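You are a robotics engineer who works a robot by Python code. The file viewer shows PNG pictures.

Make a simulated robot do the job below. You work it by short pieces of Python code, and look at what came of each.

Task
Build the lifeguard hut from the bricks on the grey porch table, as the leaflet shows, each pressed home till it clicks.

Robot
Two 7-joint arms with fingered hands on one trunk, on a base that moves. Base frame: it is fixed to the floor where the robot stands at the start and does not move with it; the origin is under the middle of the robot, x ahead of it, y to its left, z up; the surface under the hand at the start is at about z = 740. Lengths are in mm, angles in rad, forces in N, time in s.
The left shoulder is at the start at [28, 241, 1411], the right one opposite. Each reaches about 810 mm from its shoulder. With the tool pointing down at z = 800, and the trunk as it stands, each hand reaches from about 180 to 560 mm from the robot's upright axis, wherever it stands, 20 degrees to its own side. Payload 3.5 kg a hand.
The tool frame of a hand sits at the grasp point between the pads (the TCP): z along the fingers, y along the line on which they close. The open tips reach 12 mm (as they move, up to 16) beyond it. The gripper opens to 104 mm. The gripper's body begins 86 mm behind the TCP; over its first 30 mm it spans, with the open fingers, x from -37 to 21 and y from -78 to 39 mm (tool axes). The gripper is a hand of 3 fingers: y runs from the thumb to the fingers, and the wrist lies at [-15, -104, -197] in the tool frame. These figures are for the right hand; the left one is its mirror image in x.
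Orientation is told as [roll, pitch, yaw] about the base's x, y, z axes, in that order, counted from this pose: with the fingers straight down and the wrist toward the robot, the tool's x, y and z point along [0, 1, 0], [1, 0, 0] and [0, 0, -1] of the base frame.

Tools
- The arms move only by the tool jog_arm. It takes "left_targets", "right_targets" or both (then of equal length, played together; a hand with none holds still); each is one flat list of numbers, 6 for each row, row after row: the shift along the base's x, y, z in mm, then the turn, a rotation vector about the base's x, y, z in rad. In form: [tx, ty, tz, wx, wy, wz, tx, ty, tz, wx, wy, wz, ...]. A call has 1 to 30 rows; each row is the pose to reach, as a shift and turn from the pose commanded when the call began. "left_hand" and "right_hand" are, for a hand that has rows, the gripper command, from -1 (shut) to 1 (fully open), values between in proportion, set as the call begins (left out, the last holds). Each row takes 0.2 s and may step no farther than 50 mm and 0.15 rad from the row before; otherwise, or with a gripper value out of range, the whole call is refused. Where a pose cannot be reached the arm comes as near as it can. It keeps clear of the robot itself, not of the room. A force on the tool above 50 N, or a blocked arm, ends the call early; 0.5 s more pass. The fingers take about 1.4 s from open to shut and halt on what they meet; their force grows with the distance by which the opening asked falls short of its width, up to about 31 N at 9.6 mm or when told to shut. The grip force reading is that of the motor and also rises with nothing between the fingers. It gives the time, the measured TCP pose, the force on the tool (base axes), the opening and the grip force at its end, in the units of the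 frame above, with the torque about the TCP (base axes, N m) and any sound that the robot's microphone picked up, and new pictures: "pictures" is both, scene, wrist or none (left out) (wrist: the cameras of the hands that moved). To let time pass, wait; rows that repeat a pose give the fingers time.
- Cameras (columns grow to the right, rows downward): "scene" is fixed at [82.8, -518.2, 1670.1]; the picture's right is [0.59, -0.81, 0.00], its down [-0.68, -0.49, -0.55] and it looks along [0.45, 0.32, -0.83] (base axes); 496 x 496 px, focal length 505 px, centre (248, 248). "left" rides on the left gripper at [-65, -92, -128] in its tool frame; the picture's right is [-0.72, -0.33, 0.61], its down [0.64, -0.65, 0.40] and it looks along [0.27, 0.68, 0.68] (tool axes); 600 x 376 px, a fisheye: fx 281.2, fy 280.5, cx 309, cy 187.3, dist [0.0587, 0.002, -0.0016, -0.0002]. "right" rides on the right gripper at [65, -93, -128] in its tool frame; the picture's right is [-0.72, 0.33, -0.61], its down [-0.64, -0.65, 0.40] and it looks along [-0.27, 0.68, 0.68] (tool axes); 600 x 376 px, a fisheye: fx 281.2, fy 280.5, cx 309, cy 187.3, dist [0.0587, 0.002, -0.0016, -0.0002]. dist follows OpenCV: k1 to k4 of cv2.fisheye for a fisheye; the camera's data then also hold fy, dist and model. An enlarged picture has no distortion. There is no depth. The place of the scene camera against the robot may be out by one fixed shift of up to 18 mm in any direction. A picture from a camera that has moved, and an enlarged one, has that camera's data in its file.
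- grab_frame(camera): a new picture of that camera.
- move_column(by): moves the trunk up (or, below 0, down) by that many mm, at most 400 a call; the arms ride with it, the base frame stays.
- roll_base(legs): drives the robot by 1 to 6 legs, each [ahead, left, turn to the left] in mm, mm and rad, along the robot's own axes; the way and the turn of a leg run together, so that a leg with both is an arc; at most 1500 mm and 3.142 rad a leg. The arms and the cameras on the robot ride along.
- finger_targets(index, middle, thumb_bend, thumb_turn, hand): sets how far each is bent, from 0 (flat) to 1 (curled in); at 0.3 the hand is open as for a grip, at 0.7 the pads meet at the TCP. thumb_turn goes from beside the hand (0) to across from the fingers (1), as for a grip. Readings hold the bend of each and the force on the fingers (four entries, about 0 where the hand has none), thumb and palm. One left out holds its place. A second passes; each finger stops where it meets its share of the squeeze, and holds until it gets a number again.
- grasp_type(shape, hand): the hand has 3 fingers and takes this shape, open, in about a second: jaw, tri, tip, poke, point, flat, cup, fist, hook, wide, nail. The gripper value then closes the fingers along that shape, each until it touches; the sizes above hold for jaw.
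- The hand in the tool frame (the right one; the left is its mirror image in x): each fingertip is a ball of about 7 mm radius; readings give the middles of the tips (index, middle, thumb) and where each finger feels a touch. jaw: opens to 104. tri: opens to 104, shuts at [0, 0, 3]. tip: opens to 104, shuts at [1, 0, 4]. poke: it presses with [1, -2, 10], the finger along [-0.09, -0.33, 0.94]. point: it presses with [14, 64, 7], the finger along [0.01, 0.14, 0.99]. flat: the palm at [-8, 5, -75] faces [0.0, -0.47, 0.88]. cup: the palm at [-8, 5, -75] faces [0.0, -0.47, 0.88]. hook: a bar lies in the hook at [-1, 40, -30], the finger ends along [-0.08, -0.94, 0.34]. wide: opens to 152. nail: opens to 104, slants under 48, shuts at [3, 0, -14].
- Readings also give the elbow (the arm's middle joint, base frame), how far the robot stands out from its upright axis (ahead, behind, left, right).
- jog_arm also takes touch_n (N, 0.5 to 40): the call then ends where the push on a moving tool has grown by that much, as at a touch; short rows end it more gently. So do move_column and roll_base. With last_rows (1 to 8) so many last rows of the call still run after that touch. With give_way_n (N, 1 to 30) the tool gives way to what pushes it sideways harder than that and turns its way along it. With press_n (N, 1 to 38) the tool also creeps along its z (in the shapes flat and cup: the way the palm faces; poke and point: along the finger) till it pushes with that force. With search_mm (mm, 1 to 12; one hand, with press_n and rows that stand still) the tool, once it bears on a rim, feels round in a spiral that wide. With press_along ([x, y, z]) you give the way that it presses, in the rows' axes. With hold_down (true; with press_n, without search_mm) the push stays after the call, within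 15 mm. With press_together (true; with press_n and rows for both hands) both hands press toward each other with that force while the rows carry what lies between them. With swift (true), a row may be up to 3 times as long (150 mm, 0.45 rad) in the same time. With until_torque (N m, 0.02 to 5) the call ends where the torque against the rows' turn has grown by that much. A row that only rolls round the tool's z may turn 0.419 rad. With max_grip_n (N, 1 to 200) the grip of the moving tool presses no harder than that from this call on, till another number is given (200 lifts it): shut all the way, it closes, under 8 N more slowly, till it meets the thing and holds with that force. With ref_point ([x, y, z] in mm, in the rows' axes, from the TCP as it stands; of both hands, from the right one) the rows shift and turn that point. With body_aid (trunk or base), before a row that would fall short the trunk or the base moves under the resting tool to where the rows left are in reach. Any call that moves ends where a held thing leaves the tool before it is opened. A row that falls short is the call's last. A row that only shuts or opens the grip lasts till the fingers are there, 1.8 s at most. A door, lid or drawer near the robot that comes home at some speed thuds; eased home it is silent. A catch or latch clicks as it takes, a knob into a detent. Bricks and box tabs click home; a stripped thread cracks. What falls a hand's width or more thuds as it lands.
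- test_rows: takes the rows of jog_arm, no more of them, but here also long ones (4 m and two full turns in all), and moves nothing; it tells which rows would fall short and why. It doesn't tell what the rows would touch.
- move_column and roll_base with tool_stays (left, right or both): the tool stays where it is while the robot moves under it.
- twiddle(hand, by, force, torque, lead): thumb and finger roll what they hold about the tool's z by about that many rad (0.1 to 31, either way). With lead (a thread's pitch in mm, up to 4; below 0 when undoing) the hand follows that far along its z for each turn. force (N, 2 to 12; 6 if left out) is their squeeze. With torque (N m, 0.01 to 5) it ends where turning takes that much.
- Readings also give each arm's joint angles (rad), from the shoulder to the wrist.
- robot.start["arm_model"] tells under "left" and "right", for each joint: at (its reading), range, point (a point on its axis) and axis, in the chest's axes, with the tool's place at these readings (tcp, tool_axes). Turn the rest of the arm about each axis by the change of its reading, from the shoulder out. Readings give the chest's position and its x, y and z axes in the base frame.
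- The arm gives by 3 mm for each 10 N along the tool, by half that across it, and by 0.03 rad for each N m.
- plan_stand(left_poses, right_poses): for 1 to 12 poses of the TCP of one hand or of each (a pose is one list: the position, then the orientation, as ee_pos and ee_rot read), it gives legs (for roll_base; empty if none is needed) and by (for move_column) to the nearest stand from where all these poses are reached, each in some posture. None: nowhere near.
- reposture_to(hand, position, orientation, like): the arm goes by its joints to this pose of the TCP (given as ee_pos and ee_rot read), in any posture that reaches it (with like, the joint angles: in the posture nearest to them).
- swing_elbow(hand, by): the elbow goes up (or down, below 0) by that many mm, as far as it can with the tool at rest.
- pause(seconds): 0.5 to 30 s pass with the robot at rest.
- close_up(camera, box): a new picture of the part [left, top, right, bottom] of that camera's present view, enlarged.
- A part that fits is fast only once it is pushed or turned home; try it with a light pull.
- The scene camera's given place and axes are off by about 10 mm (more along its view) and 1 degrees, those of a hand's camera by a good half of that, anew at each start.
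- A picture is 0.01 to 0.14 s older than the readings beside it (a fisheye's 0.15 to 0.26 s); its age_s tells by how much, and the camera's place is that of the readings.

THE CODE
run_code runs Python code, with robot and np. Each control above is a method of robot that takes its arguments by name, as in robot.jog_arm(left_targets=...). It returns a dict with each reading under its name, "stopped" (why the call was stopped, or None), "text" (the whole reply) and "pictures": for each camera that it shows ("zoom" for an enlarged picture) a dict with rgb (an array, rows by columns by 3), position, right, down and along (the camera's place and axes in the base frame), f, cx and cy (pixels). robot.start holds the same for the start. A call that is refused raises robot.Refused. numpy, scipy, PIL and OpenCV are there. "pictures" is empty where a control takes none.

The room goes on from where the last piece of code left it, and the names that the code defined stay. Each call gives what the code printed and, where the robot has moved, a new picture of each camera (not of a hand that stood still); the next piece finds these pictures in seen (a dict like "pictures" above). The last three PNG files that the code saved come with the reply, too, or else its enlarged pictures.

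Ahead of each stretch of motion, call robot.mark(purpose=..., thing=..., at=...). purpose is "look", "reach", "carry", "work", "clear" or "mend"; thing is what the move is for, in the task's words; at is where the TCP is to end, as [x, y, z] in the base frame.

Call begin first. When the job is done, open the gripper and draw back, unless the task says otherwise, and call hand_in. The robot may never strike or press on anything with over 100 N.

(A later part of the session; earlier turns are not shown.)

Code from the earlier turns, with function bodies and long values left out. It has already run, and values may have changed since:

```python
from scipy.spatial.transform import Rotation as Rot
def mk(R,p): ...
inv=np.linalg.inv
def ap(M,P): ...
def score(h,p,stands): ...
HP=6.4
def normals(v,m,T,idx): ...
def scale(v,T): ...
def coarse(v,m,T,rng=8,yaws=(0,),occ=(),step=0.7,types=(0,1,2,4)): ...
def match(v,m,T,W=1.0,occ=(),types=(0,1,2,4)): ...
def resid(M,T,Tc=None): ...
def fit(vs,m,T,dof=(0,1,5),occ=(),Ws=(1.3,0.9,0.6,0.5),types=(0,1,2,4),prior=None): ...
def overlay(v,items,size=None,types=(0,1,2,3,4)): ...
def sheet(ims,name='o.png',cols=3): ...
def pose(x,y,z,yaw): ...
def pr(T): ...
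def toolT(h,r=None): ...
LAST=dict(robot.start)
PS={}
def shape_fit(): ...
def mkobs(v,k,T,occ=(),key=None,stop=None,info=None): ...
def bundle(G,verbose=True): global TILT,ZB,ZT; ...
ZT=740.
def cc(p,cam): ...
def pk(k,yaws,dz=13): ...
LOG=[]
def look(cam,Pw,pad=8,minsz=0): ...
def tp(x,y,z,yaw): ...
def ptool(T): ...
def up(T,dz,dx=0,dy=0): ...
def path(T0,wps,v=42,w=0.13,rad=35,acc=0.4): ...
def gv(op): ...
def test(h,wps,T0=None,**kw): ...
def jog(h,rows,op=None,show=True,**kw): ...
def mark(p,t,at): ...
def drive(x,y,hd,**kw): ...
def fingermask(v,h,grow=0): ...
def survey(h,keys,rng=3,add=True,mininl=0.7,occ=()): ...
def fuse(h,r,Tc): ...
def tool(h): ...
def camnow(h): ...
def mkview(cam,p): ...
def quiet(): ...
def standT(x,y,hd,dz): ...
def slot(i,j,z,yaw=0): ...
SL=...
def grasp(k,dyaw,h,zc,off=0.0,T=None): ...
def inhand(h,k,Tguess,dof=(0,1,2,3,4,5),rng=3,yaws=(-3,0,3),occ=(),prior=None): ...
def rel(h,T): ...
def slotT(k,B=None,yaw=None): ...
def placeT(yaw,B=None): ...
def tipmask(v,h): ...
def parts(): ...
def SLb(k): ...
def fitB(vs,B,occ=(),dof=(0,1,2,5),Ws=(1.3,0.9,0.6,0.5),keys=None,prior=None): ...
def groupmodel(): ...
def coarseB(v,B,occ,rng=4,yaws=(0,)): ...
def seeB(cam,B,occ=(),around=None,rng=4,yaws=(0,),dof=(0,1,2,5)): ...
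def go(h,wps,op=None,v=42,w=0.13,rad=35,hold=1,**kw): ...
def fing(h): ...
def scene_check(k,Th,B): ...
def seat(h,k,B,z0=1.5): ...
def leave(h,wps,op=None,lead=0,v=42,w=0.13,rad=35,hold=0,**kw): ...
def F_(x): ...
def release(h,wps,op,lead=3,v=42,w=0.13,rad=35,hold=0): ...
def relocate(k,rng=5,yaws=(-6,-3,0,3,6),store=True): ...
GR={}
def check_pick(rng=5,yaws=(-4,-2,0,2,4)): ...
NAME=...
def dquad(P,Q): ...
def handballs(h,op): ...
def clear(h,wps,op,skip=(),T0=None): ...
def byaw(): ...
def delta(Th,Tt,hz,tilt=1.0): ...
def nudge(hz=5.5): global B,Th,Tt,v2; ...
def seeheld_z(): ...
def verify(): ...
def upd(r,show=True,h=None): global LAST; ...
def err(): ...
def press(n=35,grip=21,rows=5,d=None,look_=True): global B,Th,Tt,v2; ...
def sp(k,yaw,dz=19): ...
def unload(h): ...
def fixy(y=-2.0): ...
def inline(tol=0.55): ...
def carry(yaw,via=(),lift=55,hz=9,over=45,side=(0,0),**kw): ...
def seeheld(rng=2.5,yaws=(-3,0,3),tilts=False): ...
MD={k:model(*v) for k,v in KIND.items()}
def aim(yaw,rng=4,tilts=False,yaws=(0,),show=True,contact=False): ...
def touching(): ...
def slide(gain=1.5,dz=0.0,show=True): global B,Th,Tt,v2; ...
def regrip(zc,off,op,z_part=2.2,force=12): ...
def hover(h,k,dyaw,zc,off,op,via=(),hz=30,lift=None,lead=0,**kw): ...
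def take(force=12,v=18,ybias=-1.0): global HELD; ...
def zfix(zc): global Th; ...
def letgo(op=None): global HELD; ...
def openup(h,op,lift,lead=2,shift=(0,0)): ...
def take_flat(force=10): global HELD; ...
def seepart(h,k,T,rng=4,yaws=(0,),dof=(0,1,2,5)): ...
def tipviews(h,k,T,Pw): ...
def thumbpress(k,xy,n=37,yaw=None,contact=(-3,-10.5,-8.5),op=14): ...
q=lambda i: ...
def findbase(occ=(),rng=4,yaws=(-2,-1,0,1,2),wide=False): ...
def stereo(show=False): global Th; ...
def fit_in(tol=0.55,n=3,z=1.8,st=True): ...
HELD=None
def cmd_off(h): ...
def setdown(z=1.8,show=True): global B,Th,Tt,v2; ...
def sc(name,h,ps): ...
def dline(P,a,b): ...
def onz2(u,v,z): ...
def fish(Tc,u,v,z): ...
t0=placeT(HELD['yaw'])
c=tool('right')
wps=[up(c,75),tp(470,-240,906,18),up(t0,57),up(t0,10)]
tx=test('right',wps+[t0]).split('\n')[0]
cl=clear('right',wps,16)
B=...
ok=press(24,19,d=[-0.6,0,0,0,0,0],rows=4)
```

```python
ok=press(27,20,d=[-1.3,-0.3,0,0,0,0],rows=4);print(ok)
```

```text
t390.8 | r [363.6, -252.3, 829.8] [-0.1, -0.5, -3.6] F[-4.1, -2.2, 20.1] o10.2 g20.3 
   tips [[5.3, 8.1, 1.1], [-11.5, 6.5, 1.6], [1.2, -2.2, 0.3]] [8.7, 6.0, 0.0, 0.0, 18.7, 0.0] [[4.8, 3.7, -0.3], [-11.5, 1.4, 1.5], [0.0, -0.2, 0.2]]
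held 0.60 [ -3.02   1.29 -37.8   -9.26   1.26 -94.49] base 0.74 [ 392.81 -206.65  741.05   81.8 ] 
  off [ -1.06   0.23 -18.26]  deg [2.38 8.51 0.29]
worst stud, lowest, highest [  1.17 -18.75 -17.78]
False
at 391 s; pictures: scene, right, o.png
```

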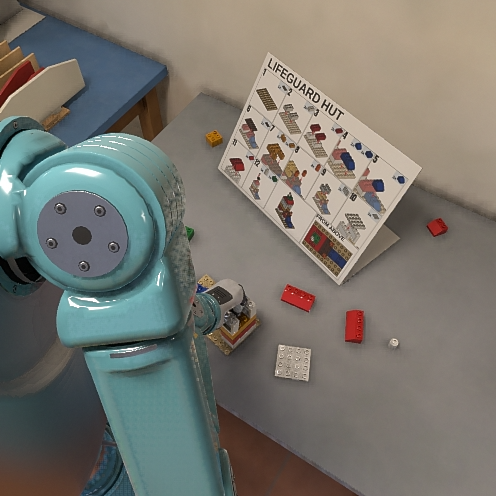

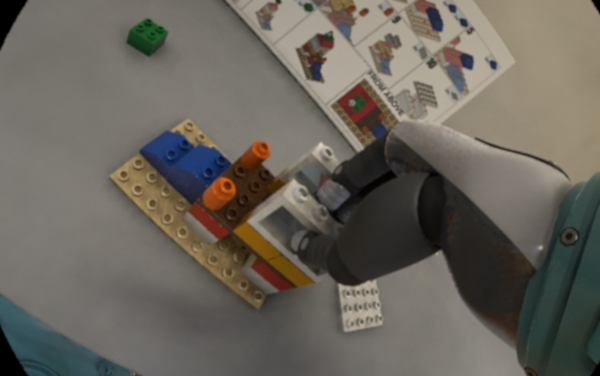

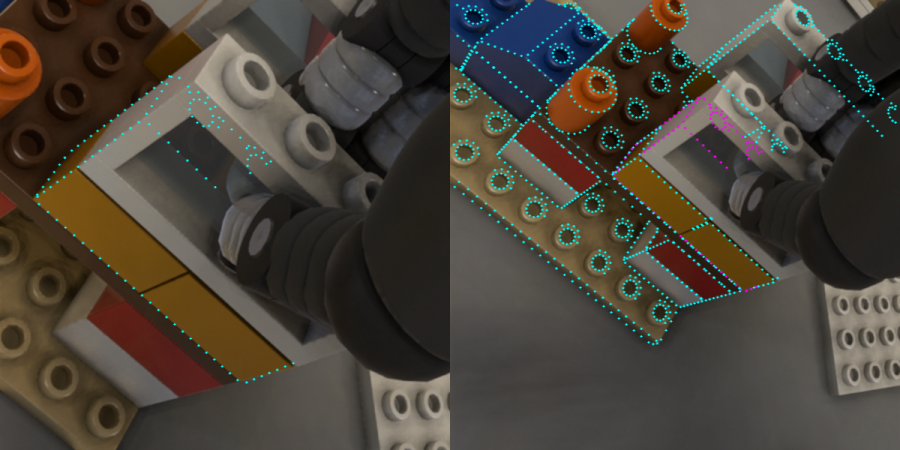

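```python
Tt=slotT('win1',B,HELD['yaw']);HELD['X']=inv(tool('right'))@Tt
B,Th,Tt,v2=aim(HELD['yaw'],rng=3,yaws=(-1,0,1),show=False);print(np.round(err(),2));stereo(True);print(np.round(err(),2),LAST['right_ft_torque'])
```

```text
held 1.00 [ -1.78   1.09 -18.69  -5.79   0.29 -94.94] base 0.75 [ 392.81 -206.64  741.04   81.8 ] 
  off [-0.01  0.01  0.87]  deg [ 0.95  5.21 -0.26]
[0.12 0.79 0.94]
   scene sees too little of the model 0.44
[0.12 0.79 0.94] [-0.05, -0.07, -0.01]
at 391 s; pictures: 1195_zoom.png, 1196_zoom.png, 1197_zoom.png
```

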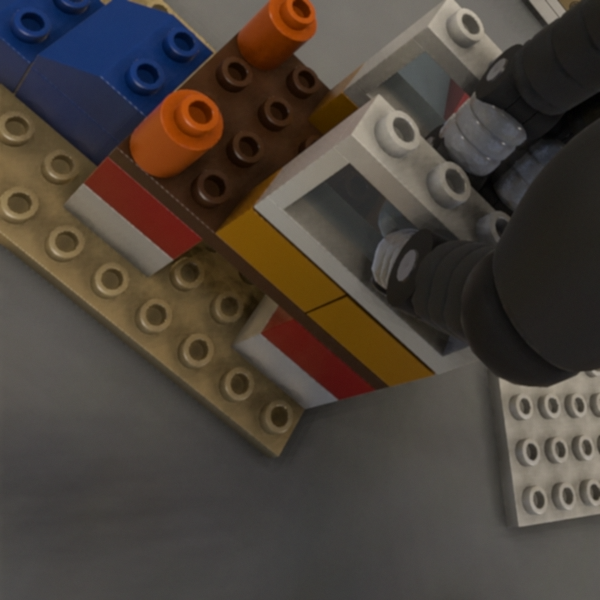

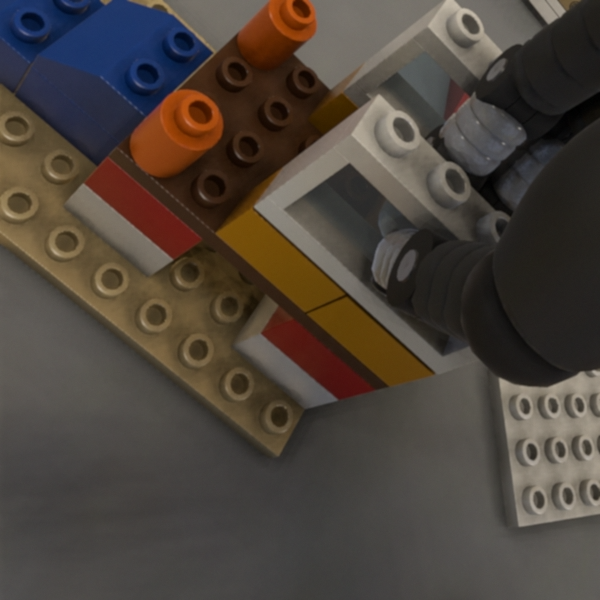

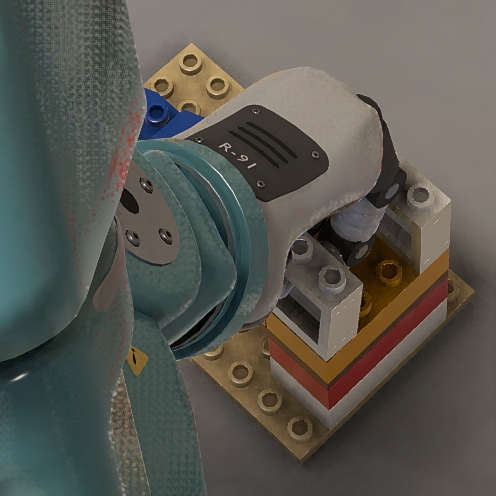

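```python
mark('mend',NAME['win1'],tool('right'))
d=np.r_[-2.4,0.1,0,np.radians([-0.95,-5.0,0.2])]
ok=press(21,20,d=d,rows=4);print(ok)
```

```text
t391.9 | r [361.5, -251.8, 829.4] [-0.8, -5.5, -3.4] F[-2.8, -1.4, 20.1] o9.8 g19.7 [('heard', 'click')]
   tips [[4.5, 8.0, 1.8], [-11.7, 6.1, 1.9], [-0.1, -1.7, -0.2]] [10.0, 5.9, 0.0, 0.0, 18.0, 0.0] [[5.0, 4.2, 1.5], [-10.9, 2.5, 1.2], [0.0, 2.0, -0.4]]
held 0.99 [ -0.94   0.97 -18.12  -5.39   0.49 -95.03] base 0.76 [ 392.27 -206.94  741.05   81.73] 
  off [0.09 0.   0.13]  deg [ 0.16 -0.13 -0.17]
worst stud, lowest, highest [0.16 0.06 0.21]
True
at 392 s; pictures: scene, right, 1200_zoom.png, 1201_zoom.png, 1202_zoom.png
```

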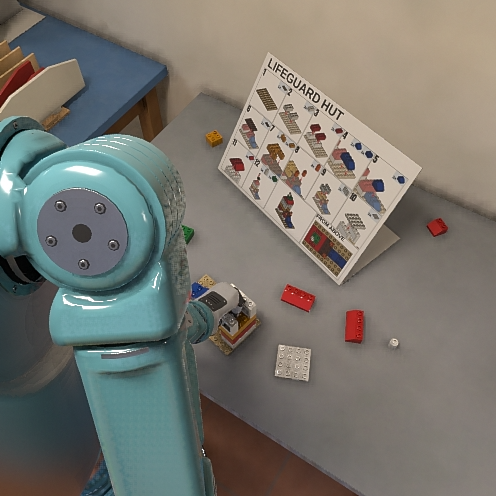

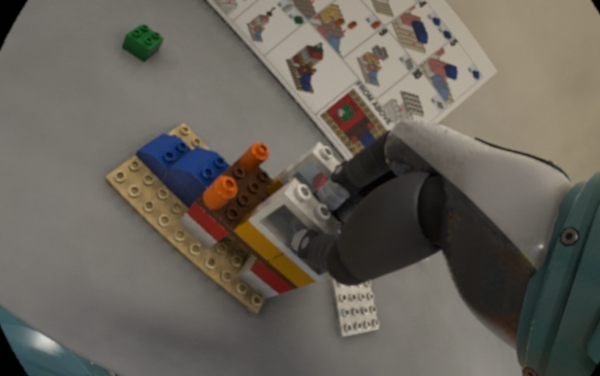

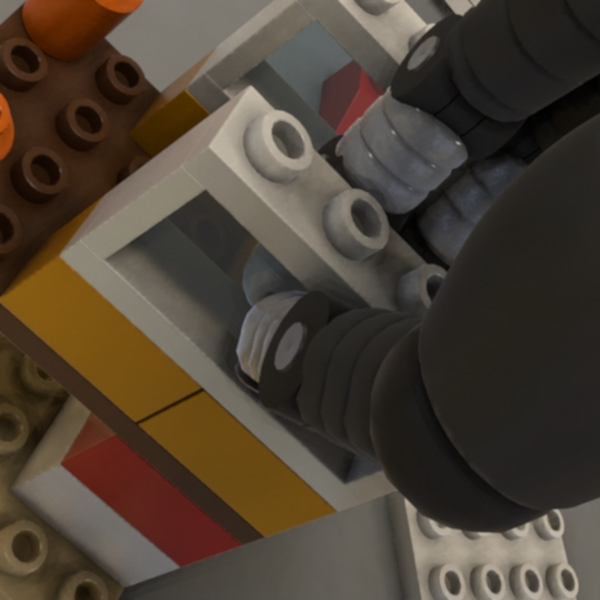

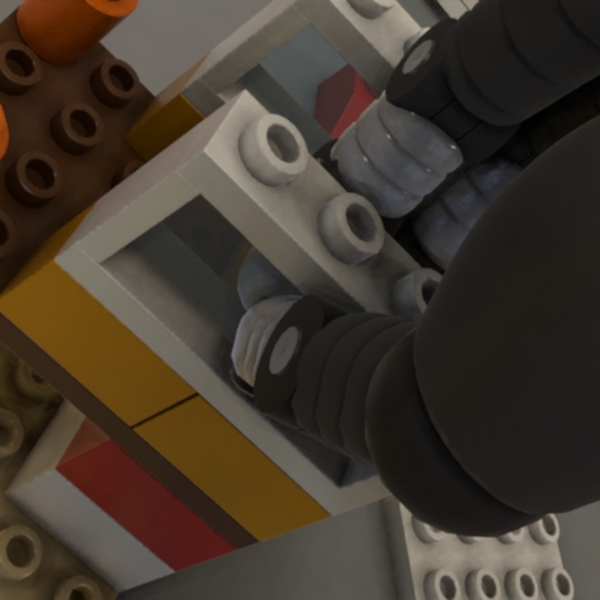

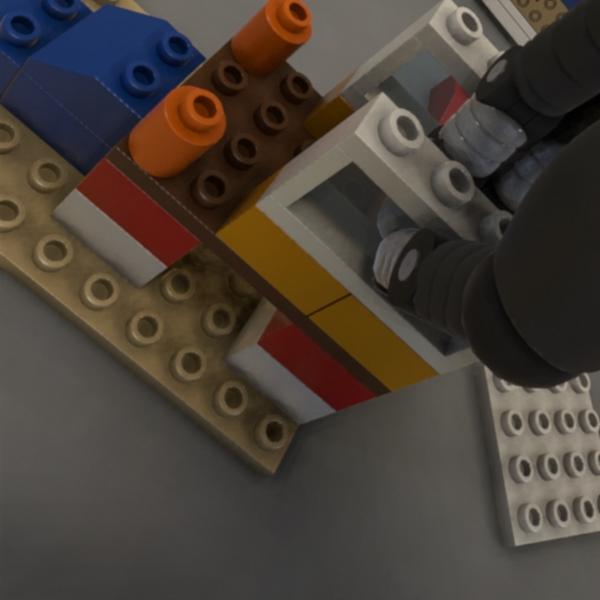

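```python
PS['base']=pose(B[0,3],B[1,3],ZT,pr(B)[5])
letgo();jog('right',[[0]*6]*3,op=30);fing('right')
Th=B@SL['win1'];print(ap(inv(Th)@tool('right'),np.array(LAST['right_fingertips'])).round(1))
```

```text
t392.7 | r [361.1, -252.7, 832.2] [-0.9, -4.9, -3.4] F[-0.2, -0.5, -1.2] o7.5 g13.0 
t394.8 | r [361.2, -252.6, 832.6] [-0.8, -4.9, -3.4] F[-0.5, -0.2, -0.5] o30.4 g0.0 
   tips [[5.9, 21.6, 4.2], [-11.4, 22.7, 3.7], [-0.5, -23.4, 2.2]] [0.0, 0.4, 0.1, 0.0, 0.0, 0.0] [None, [-12.3, 49.6, -13.6], None]
[[  5.7 -20.6  18.7]
 [-11.4 -23.1  19.5]
 [ -4.4  23.7  16.9]]
at 395 s; pictures: scene, right
```

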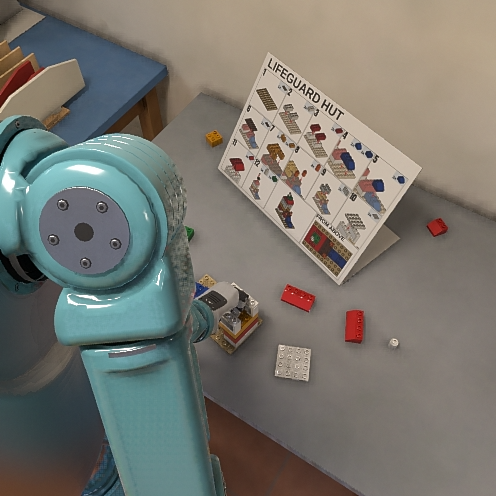

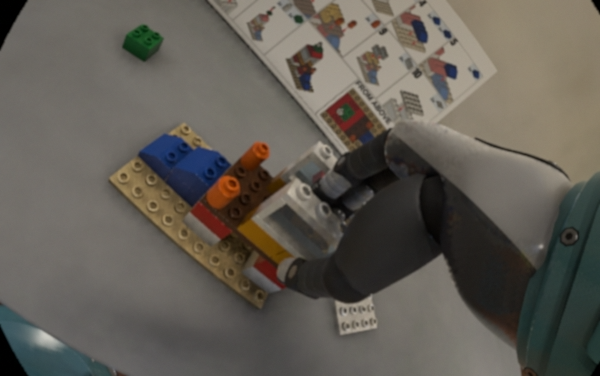

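```python
c=tool('right');e=tp(c[0,3]-2,c[1,3],c[2,3]+50,2)
mark('clear',NAME['win1'],e)
rows=path(c,[up(c,8,-1.5),up(c,42,-2),e],v=22,rad=8,w=0.1);jog('right',np.r_[rows,rows[-1:]]);fing('right')
Br,inl,v=seeB('right',PS['base'],rng=4,yaws=(-1,0,1));print(pr(Br),{k:round(a/max(b,1),2) for k,(a,b) in inl.items()})
sheet([overlay(v,[],600),overlay(v,[(MD[p],Br@SLb(p)) for p in parts()],600)])
for r in LOG:
    if r.get('left_shape')=='nail' and 'left_fingertips' in r: print(r['clock'],r['left_ee_pos'],np.round(np.degrees(r['left_ee_rot']),0),r['left_wrist_force'],r['left_opening'],r['left_finger_force'],r['left_fingertips'][0],r['left_fingertips'][2],r['left_finger forces'],r.get('heard',''))
```

```text
t396.2 | r [356.3, -254.3, 881.4] [0.1, -0.3, 2.1] F[-0.4, -0.3, 0.7] o29.7 g0.0 
   tips [[5.9, 21.6, 4.2], [-11.4, 22.2, 4.4], [-0.5, -23.4, 2.2]] [0.0, 0.1, 0.1, 0.0, 0.1, 0.1] None
[ 393.13 -210.9   741.81    0.      0.     82.63] {'base': 0.85, 'white1': 0.5, 'white2': 0.4, 'red1': 0.88, 'red2': 0.54, 'blue22': 0.26, 'bslope1': 0.7, 'bslope2': 0.68, 'brown': 0.74, 'yel12a': 0.71, 'yel12b': 0.51, 'yel24': 0.71, 'or2': 0.67, 'or1': 0.38, 'win2': 0.58, 'win1': 0.33}
220.7 [356.5, -10.2, 772.2] [  0.  -0. -39.] [-0.2, -0.7, 0.4] 98.8 0.0 [-0.3, 58.4, 2.0] [0.4, -60.8, 0.7] [0.0, 0.0, 0.0, 0.0, 0.1, 0.0] 
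223.3 [355.3, -16.9, 770.9] [  0.  -0. -83.] [0.4, 0.3, 0.4] 18.3 0.1 [-3.3, 17.4, -14.4] [-2.3, -17.0, -15.3] [0.0, 0.1, 0.0, 0.0, 0.0, 0.1] 
225.6 [354.1, -3.0, 761.9] [  0.   0. -37.] [-0.6, 0.0, -0.2] 70.1 0.0 [-0.3, 42.4, 2.3] [-0.1, -43.1, 2.0] [0.0, 0.0, 0.0, 0.0, 0.0, 0.1] 
228.1 [357.9, -6.7, 751.9] [  0.  -0. -82.] [0.4, 0.6, 1.0] 37.0 0.1 [-2.1, 25.7, -13.8] [-1.5, -27.4, -14.5] [0.0, 0.0, 0.0, 0.0, 0.0, 0.0] 
229.9 [355.0, -6.9, 741.8] [  0.  -0. -82.] [0.2, -0.1, 0.6] 32.7 0.1 [-2.0, 22.8, -13.8] [-3.1, -25.3, -14.8] [0.3, 0.1, 0.1, 0.1, 0.7, 0.0] 
232.1 [354.9, -7.1, 741.5] [  0.  -0. -82.] [-0.2, -0.3, 4.0] 25.5 5.7 [-2.0, 19.7, -13.0] [-1.7, -22.1, -15.3] [6.6, 0.0, 0.0, 0.0, 7.4, 0.1] 
233.3 [356.6, -7.1, 742.5] [  0.  -0. -82.] [1.4, 2.7, 10.9] 26.0 5.9 [-2.0, 19.7, -13.0] [-1.7, -22.1, -15.3] [8.2, 0.0, 0.0, 0.0, 15.5, 0.0] 
234.8 [353.7, -4.8, 758.0] [  0.  -0. -82.] [0.7, -0.8, -0.8] 25.3 6.2 [-2.0, 19.7, -13.0] [-1.8, -22.0, -13.9] [6.4, 0.0, 0.0, 0.0, 6.2, 0.1] 
237.9 [402.0, -239.6, 795.2] [ -0.   0. -62.] [0.8, -1.0, -0.1] 24.7 6.0 [-2.0, 19.7, -13.0] [-1.8, -22.0, -13.9] [6.1, 0.0, 0.0, 0.0, 6.1, 0.1] 
238.6 [399.1, -234.6, 793.1] [ -2.   1. -62.] [0.1, -0.7, -1.1] 24.7 6.5 [-2.0, 19.7, -13.0] [-1.8, -22.0, -13.9] [6.1, 0.1, 0.1, 0.1, 6.1, 0.0] 
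239.7 [401.2, -235.1, 790.2] [ -2.   0. -62.] [-1.0, 0.3, 3.1] 25.1 6.2 [-2.0, 19.7, -13.0] [-1.2, -22.3, -14.6] [6.8, 0.0, 0.0, 0.1, 6.6, 0.0] 
240.4 [401.5, -236.3, 791.8] [ -2.   0. -61.] [1.6, 0.5, 5.0] 25.2 6.3 [-2.0, 19.7, -13.0] [-1.2, -22.3, -14.6] [7.5, 0.0, 0.0, 0.0, 7.4, 0.0] 
242.0 [401.3, -235.5, 786.6] [ -2.  -1. -61.] [0.9, 11.3, 35.5] 27.5 6.5 [-2.0, 19.1, -13.9] [-2.4, -22.6, -14.8] [26.1, 0.1, 0.0, 0.0, 37.8, 0.1] 
242.7 [400.0, -231.7, 788.9] [ -2.   0. -62.] [0.7, -0.7, 0.9] 25.0 5.3 [-2.3, 19.4, -13.0] [-2.1, -22.2, -14.2] [11.1, 0.1, 0.0, 0.1, 5.4, 0.0] 
244.6 [399.2, -232.5, 796.8] [ -2.   0. -62.] [-0.4, -0.9, -0.3] 34.7 0.0 [-1.7, 23.8, -14.2] [-1.4, -24.9, -15.0] [0.0, 0.0, 0.1, 0.0, 0.1, 0.1] 
246.2 [390.3, -269.0, 795.8] [  0.  -0. -63.] [0.2, -0.2, -0.3] 13.7 0.1 [-3.3, 13.9, -14.0] [-2.7, -15.9, -15.8] [0.0, 0.0, 0.0, 0.0, 0.1, 0.0] 
248.3 [389.1, -273.0, 784.4] [ -0.  -1. -63.] [-1.1, 10.1, 38.8] 14.4 0.0 [-3.4, 14.0, -13.2] [-2.3, -12.8, -17.2] [0.6, 0.0, 0.0, 0.1, 39.4, 0.1] 
250.4 [431.3, -237.4, 790.6] [  1.   1. -63.] [0.7, -0.9, -0.4] 15.8 0.1 [-2.7, 15.3, -13.9] [-2.1, -16.0, -15.1] [0.0, 0.0, 0.0, 0.0, 0.1, 0.0] 
252.5 [431.6, -240.3, 781.8] [  1.  -0. -63.] [-1.1, 7.2, 36.5] 13.5 1.7 [-3.8, 11.6, -16.2] [-1.5, -10.6, -21.1] [7.8, 0.1, 0.0, 0.0, 29.5, 0.1] click, pop, click
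254.2 [432.9, -235.0, 823.6] [  1.   1. -63.] [-1.2, 0.0, 0.2] 19.1 0.0 [-2.2, 16.4, -13.0] [-1.6, -17.3, -14.3] [0.0, 0.0, 0.1, 0.1, 0.0, 0.1] 
256.9 [600.4, 61.6, 849.0] [ -0.  -0. -25.] [-0.4, -0.2, 0.6] 59.9 0.1 [-0.3, 36.8, -4.9] [-0.2, -37.7, -5.9] [0.0, 0.1, 0.1, 0.1, 0.0, 0.1] 
at 396 s; pictures: scene, right, o.png
```

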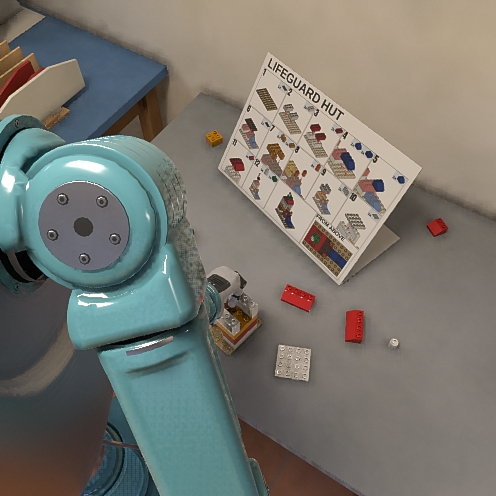

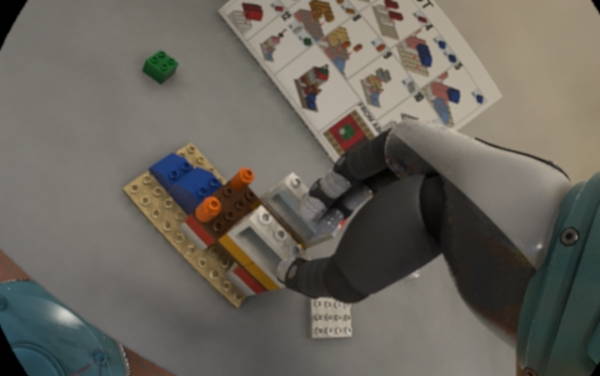

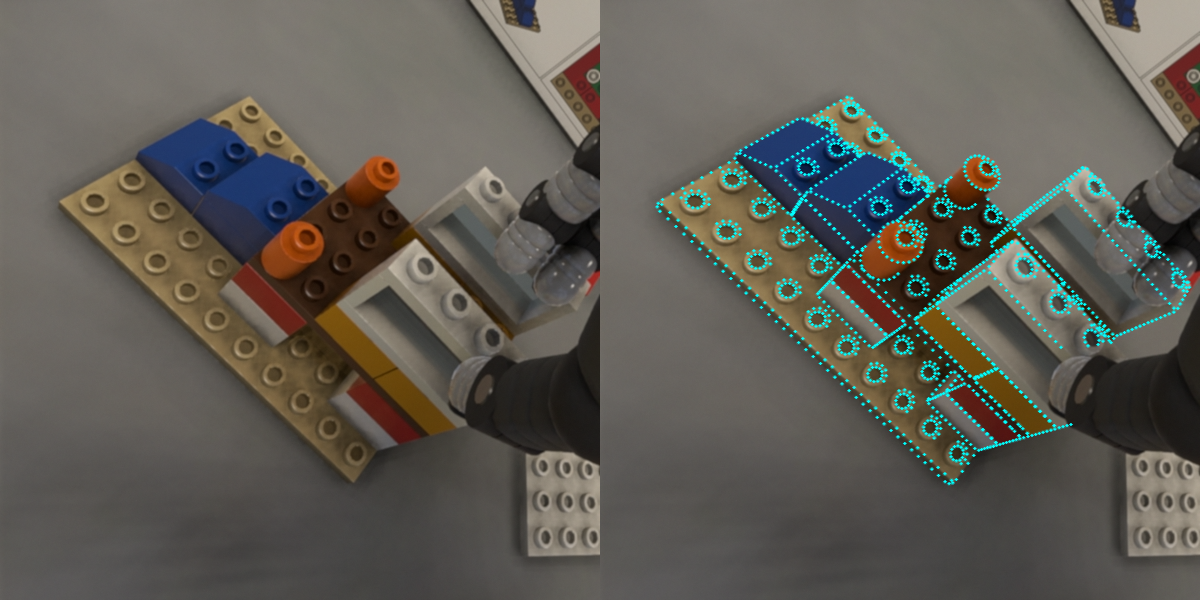

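```python
B6,inl=fitB([v],Br,dof=range(6));print(pr(B6),{k:round(a/max(b,1),2) for k,(a,b) in inl.items()})
for k in('win1','win2'):
    T2,info,_=fit([v],MD[k],B6@SL[k],dof=(2,3,4),occ=[(MD[p],B6@SLb(p)) for p in parts() if p!=k]);print(k,np.round(pr(inv(B6@SL[k])@T2),2),info)
findbase(rng=5);relocate('wplate',3,(0,),False)
st=(30.9,-127.9,32.8,-10)
for dy in(45,-45): 
    g=grasp('wplate',dy,'right',HP-5,2.5);print(ptool(g),score('right',(*g[:3,3],ptool(g)[5]),[st]),clear('right',[g],37,skip=['wplate'],T0=up(g,60)))
print(score('right',sp('wplate',45,1),[st]),score('right',sp('wplate',45,30),[st]))
```

```text
[ 392.99 -210.87  741.55    0.41   -0.08   82.55] {'base': 0.86, 'white1': 0.54, 'white2': 0.4, 'red1': 0.35, 'red2': 0.73, 'blue22': 0.21, 'bslope1': 0.76, 'bslope2': 0.63, 'brown': 0.8, 'yel12a': 0.74, 'yel12b': 0.77, 'yel24': 0.7, 'or2': 0.67, 'or1': 0.64, 'win2': 0.6, 'win1': 0.69}
win1 [ 0.    0.    1.21 -0.95  0.31 -0.  ] {'n': 119, 'nvis': 123, 'inl': 0.84, 'med': 0.114}
win2 [-0.    0.    0.38 -0.64 -0.01  0.  ] {'n': 151, 'nvis': 168, 'inl': 0.63, 'med': 0.133}
scene base [ 393.97 -210.61   82.41] 0.56 {'base': 0.46, 'white1': 0.61, 'white2': 0.9, 'red1': 0.23, 'red2': 0.81, 'blue22': 0.54, 'bslope1': 0.46, 'bslope2': 0.36, 'brown': 0.54, 'yel12a': 0.7, 'yel12b': 0.54, 'yel24': 0.91, 'or2': 0.26, 'or1': 0.55, 'win2': 0.58, 'win1': 0.59}
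scene wplate [ 0.   -0.02 -0.01] 0.99
[ 398.73 -393.11  741.6    -0.05   -0.02   72.24] [1.] {'brown': 46.6, 'yel24': 46.6, 'win2': 46.6, 'red2': 46.7}
[ 395.58 -394.73  741.59    0.02   -0.05  -17.76] [0.73] {'win1': 16.2, 'yel24': 44.8, 'win2': 56.4, 'yel12b': 60.4}
[0.57] [0.45]
at 396 s; pictures: 1215_zoom.png, 1216_zoom.png, 1217_zoom.png
```

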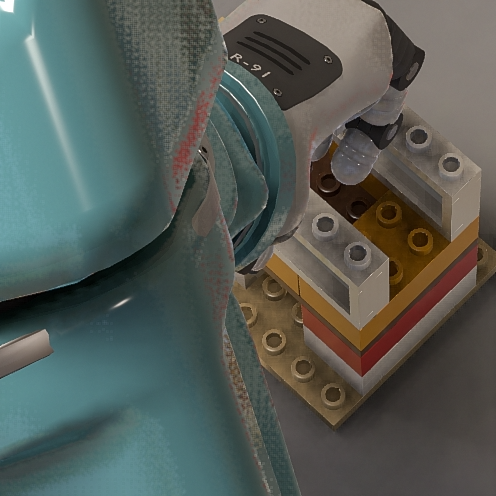

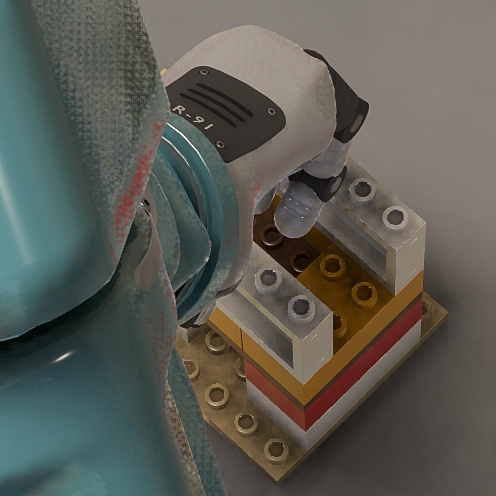

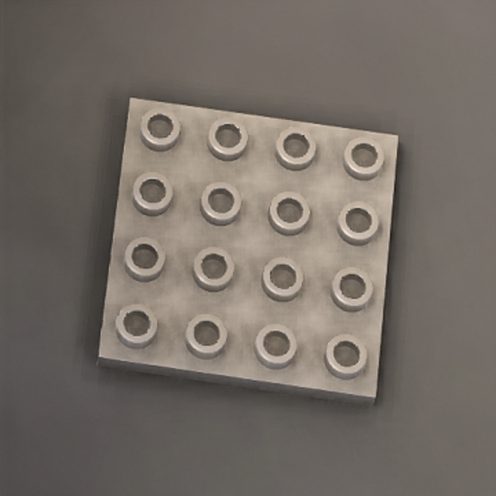

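```python
g=grasp('wplate',45,'right',HP-5,2.5);mark('reach',NAME['wplate'],g)
upd(robot.grasp_type(shape='nail',hand='right'),h='right');GR.clear()
ok=hover('right','wplate',45,HP-5,2.5,36,via=[tp(385,-365,880,48)],hz=12)
if ok:
    fing('right');check_pick();tipviews('right','wplate',GR['T'],ap(PS['wplate'],MD['wplate']['box']))
```

```text
t397.1 | r [356.3, -254.4, 881.2] [-0.1, -0.3, 1.9] F[0.7, 0.1, -0.1] o103.0 g0.2 
[ 398.73 -393.11  741.6    -0.05   -0.02   72.24] every row is in reach {'win2': 17.0, 'win1': 18.3, 'brown': 46.9, 'yel24': 46.9}
t400.0 | r [401.6, -392.2, 754.5] [-0.1, -0.1, 72.6] F[-0.5, -1.1, 0.3] o35.0 g0.0 
   miss [2.   0.81 0.61]
   tips [[1.9, 25.9, -12.8], [-8.7, -4.3, -47.2], [2.2, -26.3, -14.9]] [0.0, 0.0, 0.1, 0.0, 0.0, 0.0] None
hand wplate [ 2.25  0.29 -1.81 -0.01] {'n': 300, 'nvis': 301, 'inl': 0.91, 'med': 0.043}
scene wplate [-0.09 -0.04 -0.07] 0.18
at 400 s; pictures: scene, right, o.png
```

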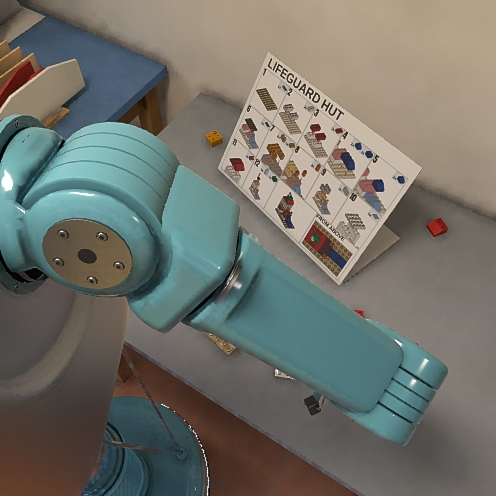

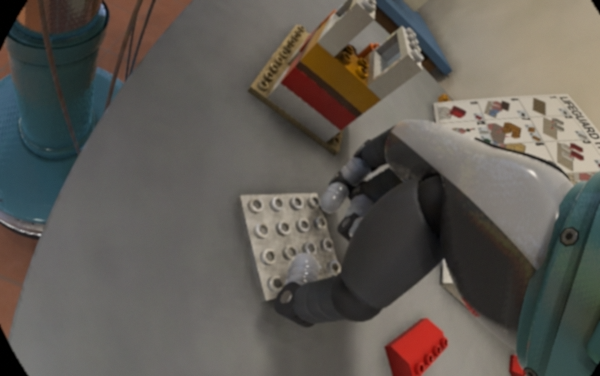

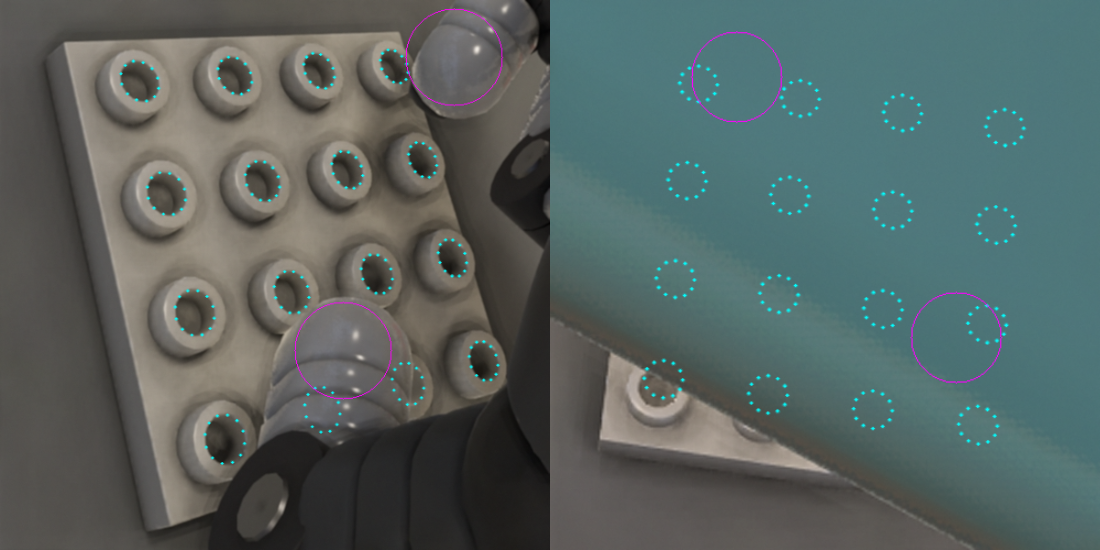

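```python
T2=GR['T'].copy();T2[2,3]=PS['wplate'][2,3];T2[:2,3]=0.7*T2[:2,3]+0.3*PS['wplate'][:2,3]
g=grasp('wplate',45,'right',HP-6,2.0,T2)@mk(np.eye(3),[0,0.4,0])
d=np.r_[(up(g,5.5)-tool('right'))[:3,3],Rot.from_matrix(g[:3,:3]@tool('right')[:3,:3].T).as_rotvec()]
jog('right',[d*0.5,d,d,d],op=32);fing('right')
T2,info,v=seepart('right','wplate',T2,rng=3);print(pr(T2)-pr(PS['wplate']),info);GR['T']=T2
print(ap(inv(T2)@tool('right'),np.array(LAST['right_fingertips'])).round(1))
tipviews('right','wplate',T2,ap(T2,MD['wplate']['box']))
```

```text
t400.9 | r [398.5, -392.8, 747.6] [-0.1, -0.1, 72.3] F[0.0, 0.7, -0.2] o31.4 g0.0 
   tips [[2.4, 23.4, -13.8], [-8.7, -4.3, -47.2], [2.1, -23.1, -14.9]] [0.0, 0.1, 0.0, 0.0, 0.0, 0.1] None
[ 1.61 -0.54  1.08  0.    0.   -0.03] {'n': 230, 'nvis': 236, 'inl': 0.95, 'med': 0.03}
[[ 15.4  18.1  19.5]
 [  3.7  -9.3  52.9]
 [-17.2 -15.   20.6]]
at 401 s; pictures: scene, right, o.png
```

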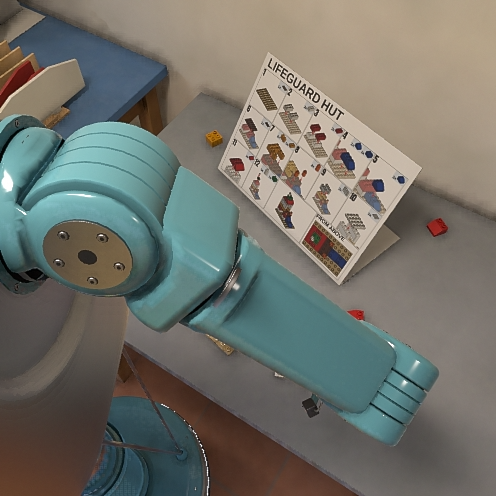

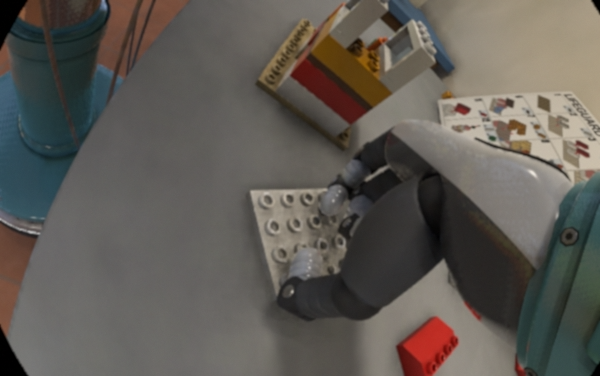

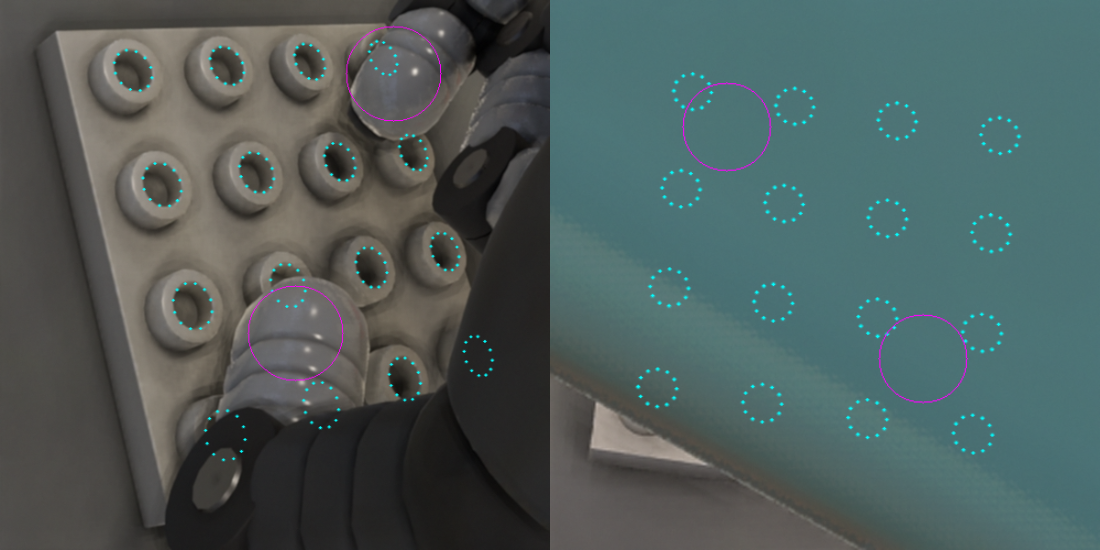

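```python
s_=T2[:3,:3]@np.array([0.8,-1.3,0])
rows=[np.r_[s_[:2],z,0,0,0] for z in(-1.5,-4,-6.5,-9)]
r=jog('right',rows,touch_n=3);fing('right')
print('z over table',tool('right')[2,3]-ZT)
T3,info,v=seepart('right','wplate',T2,rng=3);print(pr(T3)-pr(PS['wplate']),info)
tips=ap(inv(T3)@tool('right'),np.array(LAST['right_fingertips']));print(tips.round(1))
if max(tips[0,2],tips[2,2])<16.5 and abs(tips[0,0]+tips[2,0]-tips[0,1]-tips[2,1])<6:
    jog('right',[[0]*6]*8,op=0,max_grip_n=6,press_n=3,press_along=[0,0,-1]);fing('right')
    T3,info,v=seepart('right','wplate',T3,rng=4,yaws=(-6,-3,0,3,6));print(pr(T3)-pr(PS['wplate']),info);print(ap(inv(T3)@tool('right'),np.array(LAST['right_fingertips'])).round(1))
sheet([overlay(v,[(MD['wplate'],T3)],600,types=(0,))])
```

```text
t402.2 STOP=stopped in row 4 (right hand): the force on the tool changed by as much as was asked; the commanded pose now lies on the row's line, as far along as the tool got | r [399.2, -393.7, 742.0] [-0.1, 0.1, 72.3] F[-0.1, 0.0, 0.7] o31.4 g0.0 
   tips [[2.7, 22.9, -12.8], [-8.7, -4.3, -47.2], [2.1, -23.1, -14.9]] [0.1, 0.0, 0.1, 0.1, 0.9, 0.0] [None, None, [3.0, -28.4, -7.7]]
z over table 2.4543036639857974
[ 0.9  -1.28  0.76  0.    0.   -0.04] {'n': 221, 'nvis': 231, 'inl': 0.9, 'med': 0.037}
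[[ 16.2  17.8  14.5]
 [  5.1  -9.5  48.9]
 [-15.8 -15.3  16.6]]
at 402 s; pictures: scene, right, o.png
```

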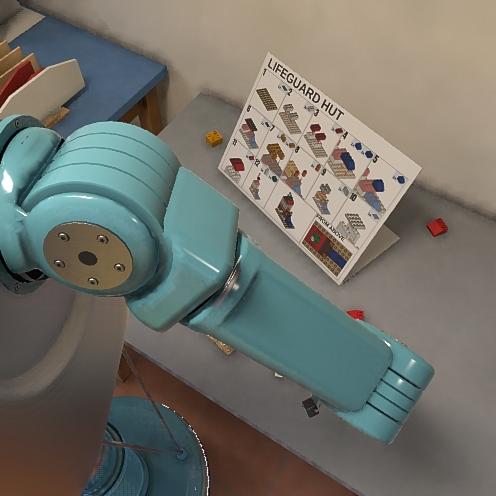

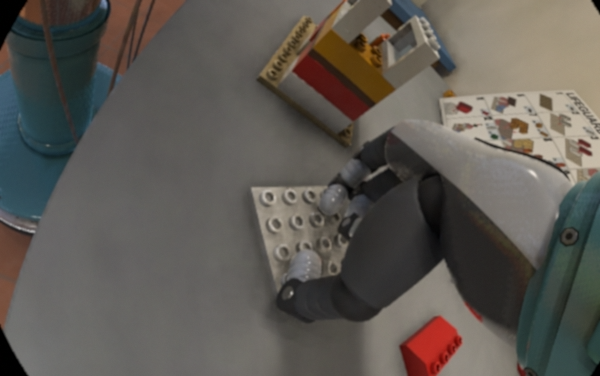

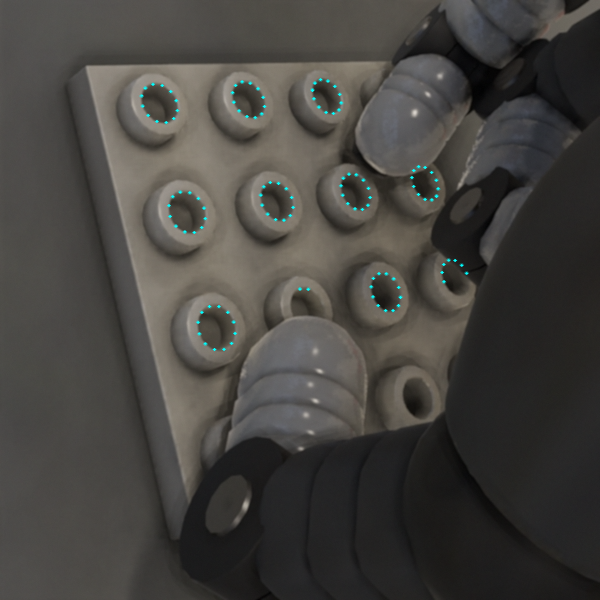

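```python
jog('right',[[0]*6]*8,op=0,max_grip_n=6,press_n=3,press_along=[0,0,-1]);fing('right')
T3,info,v=seepart('right','wplate',T3,rng=4,yaws=(-6,-3,0,3,6));print(pr(T3)-pr(PS['wplate']),info);print(ap(inv(T3)@tool('right'),np.array(LAST['right_fingertips'])).round(1))
sheet([overlay(v,[(MD['wplate'],T3)],600,types=(0,))])
```

```text
t404.8 | r [399.3, -394.0, 741.5] [0.0, 0.0, 71.7] F[0.5, -0.1, 2.2] o26.1 g6.2 
   tips [[2.7, 20.0, -13.0], [-9.6, -4.0, -58.4], [2.3, -22.4, -14.9]] [5.8, 0.1, 0.0, 0.1, 6.4, 0.0] [[2.3, 15.7, -6.8], None, [1.5, -16.6, -7.6]]
[ 0.81 -2.64  0.59  0.    0.    0.27] {'n': 223, 'nvis': 230, 'inl': 0.94, 'med': 0.035}
[[ 15.4  16.2  14.4]
 [  6.8  -9.4  59.8]
 [-14.7 -13.7  16.3]]
at 405 s; pictures: scene, right, o.png
```

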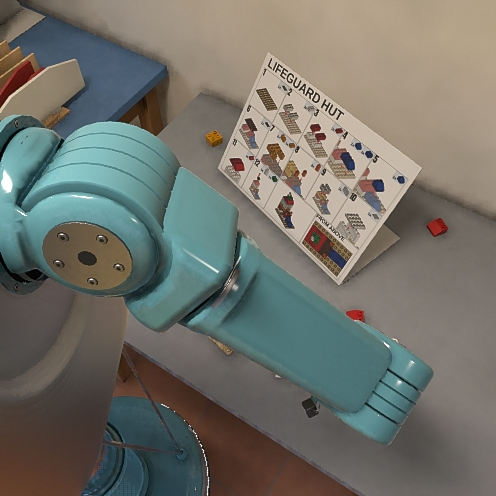

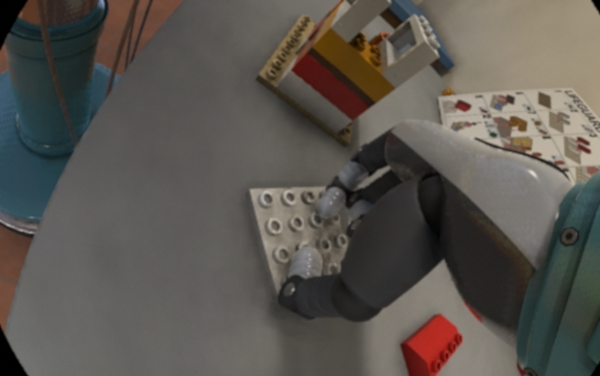

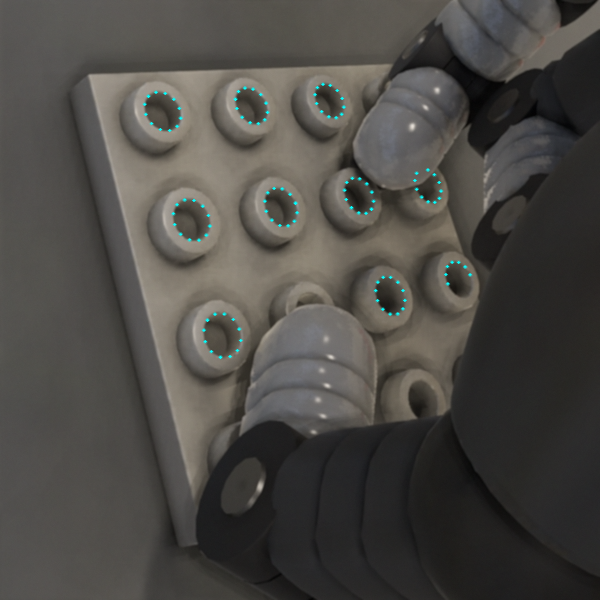

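```python
HELD=dict(k='wplate',h='right',X=inv(tool('right'))@T3)
mark('carry',NAME['wplate'],PS['base']@SL['wplate'])
jog('right',[[0,0,z,0,0,0] for z in(1.5,4,8,13,18,20,20)]);fing('right')
Th,info,vv=seeheld(rng=3,tilts=True);print(rel('right',Th),info,pr(Th));sheet([overlay(vv,[(MD['wplate'],Th)],600)])
```

```text
t406.6 | r [399.8, -392.7, 760.6] [-0.1, 0.0, 71.7] F[0.1, -0.1, 0.2] o25.3 g6.2 
   tips [[2.7, 20.0, -13.0], [-9.6, -4.0, -58.4], [2.3, -22.4, -14.9]] [5.0, 0.0, 0.0, 0.0, 5.1, 0.0] [[1.8, 15.7, -7.1], None, [-0.2, -16.2, -7.4]]
[ -2.17   1.7   -2.01  -0.14   0.04 -43.97] {'n': 251, 'nvis': 255, 'inl': 0.97, 'med': 0.039} [ 396.85 -394.03  758.74   -0.23    0.02   27.86]
at 407 s; pictures: scene, right, o.png
```

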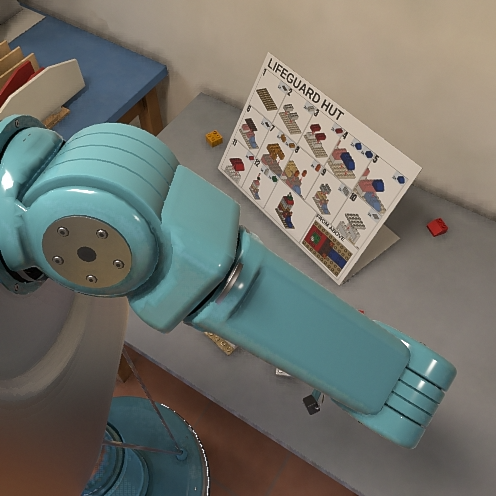

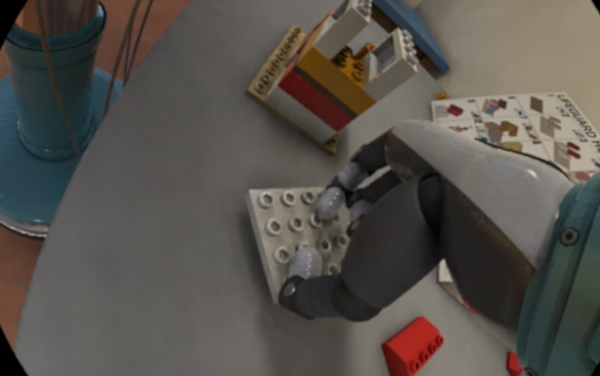

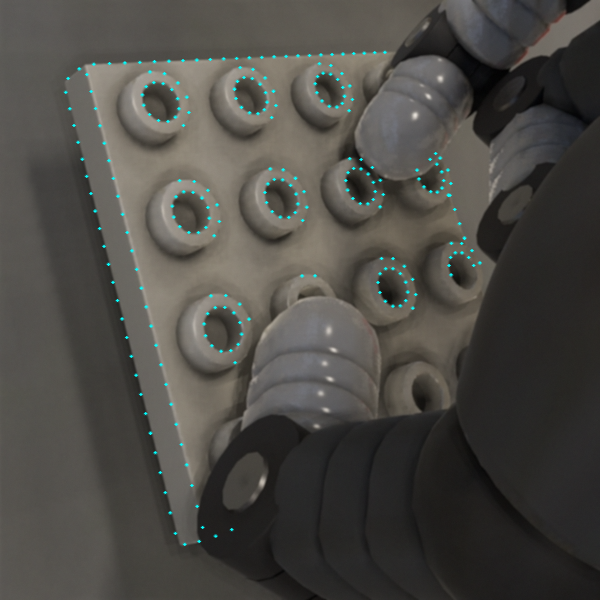

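```python
PS['base']=pose(393.5,-210.7,ZT,82.5)
ok=carry(45,lift=120,over=30,hz=11,v=28,w=0.08)
if ok: B,Th,Tt,v2=aim(HELD['yaw'],rng=4,yaws=(-1,0,1),tilts=True);print(np.round(err(),2));fing('right')
```

```text
[ 389.99 -258.37  851.      0.08   -0.13   36.47] every row is in reach {'win2': -2.7, 'win1': -1.0, 'yel12a': 35.7, 'yel24': 36.5}
t409.9 | r [390.3, -258.4, 862.9] [0.1, 0.0, 36.6] F[0.2, -0.1, -0.9] o25.0 g6.6 
   at [ 389.92 -258.25  862.7     0.06    0.03   36.73] miss [-0.06  0.12  0.69 -0.1   0.11  0.26]
held 0.94 [ -2.17   2.13  -2.01  -0.61   0.44 -45.77] base 0.79 [ 394.17 -210.45  741.08   82.31] 
  off [-0.83  0.18 10.81]  deg [-0.51  0.58 -1.34]
[ 1.54 10.35 11.27]
   tips [[2.7, 20.0, -13.0], [-9.6, -4.0, -58.4], [3.3, -21.5, -14.3]] [5.5, 0.1, 0.0, 0.0, 5.7, 0.0] [[1.9, 16.0, -7.0], None, [1.8, -17.1, -7.4]]
at 410 s; pictures: scene, right, o.png
```

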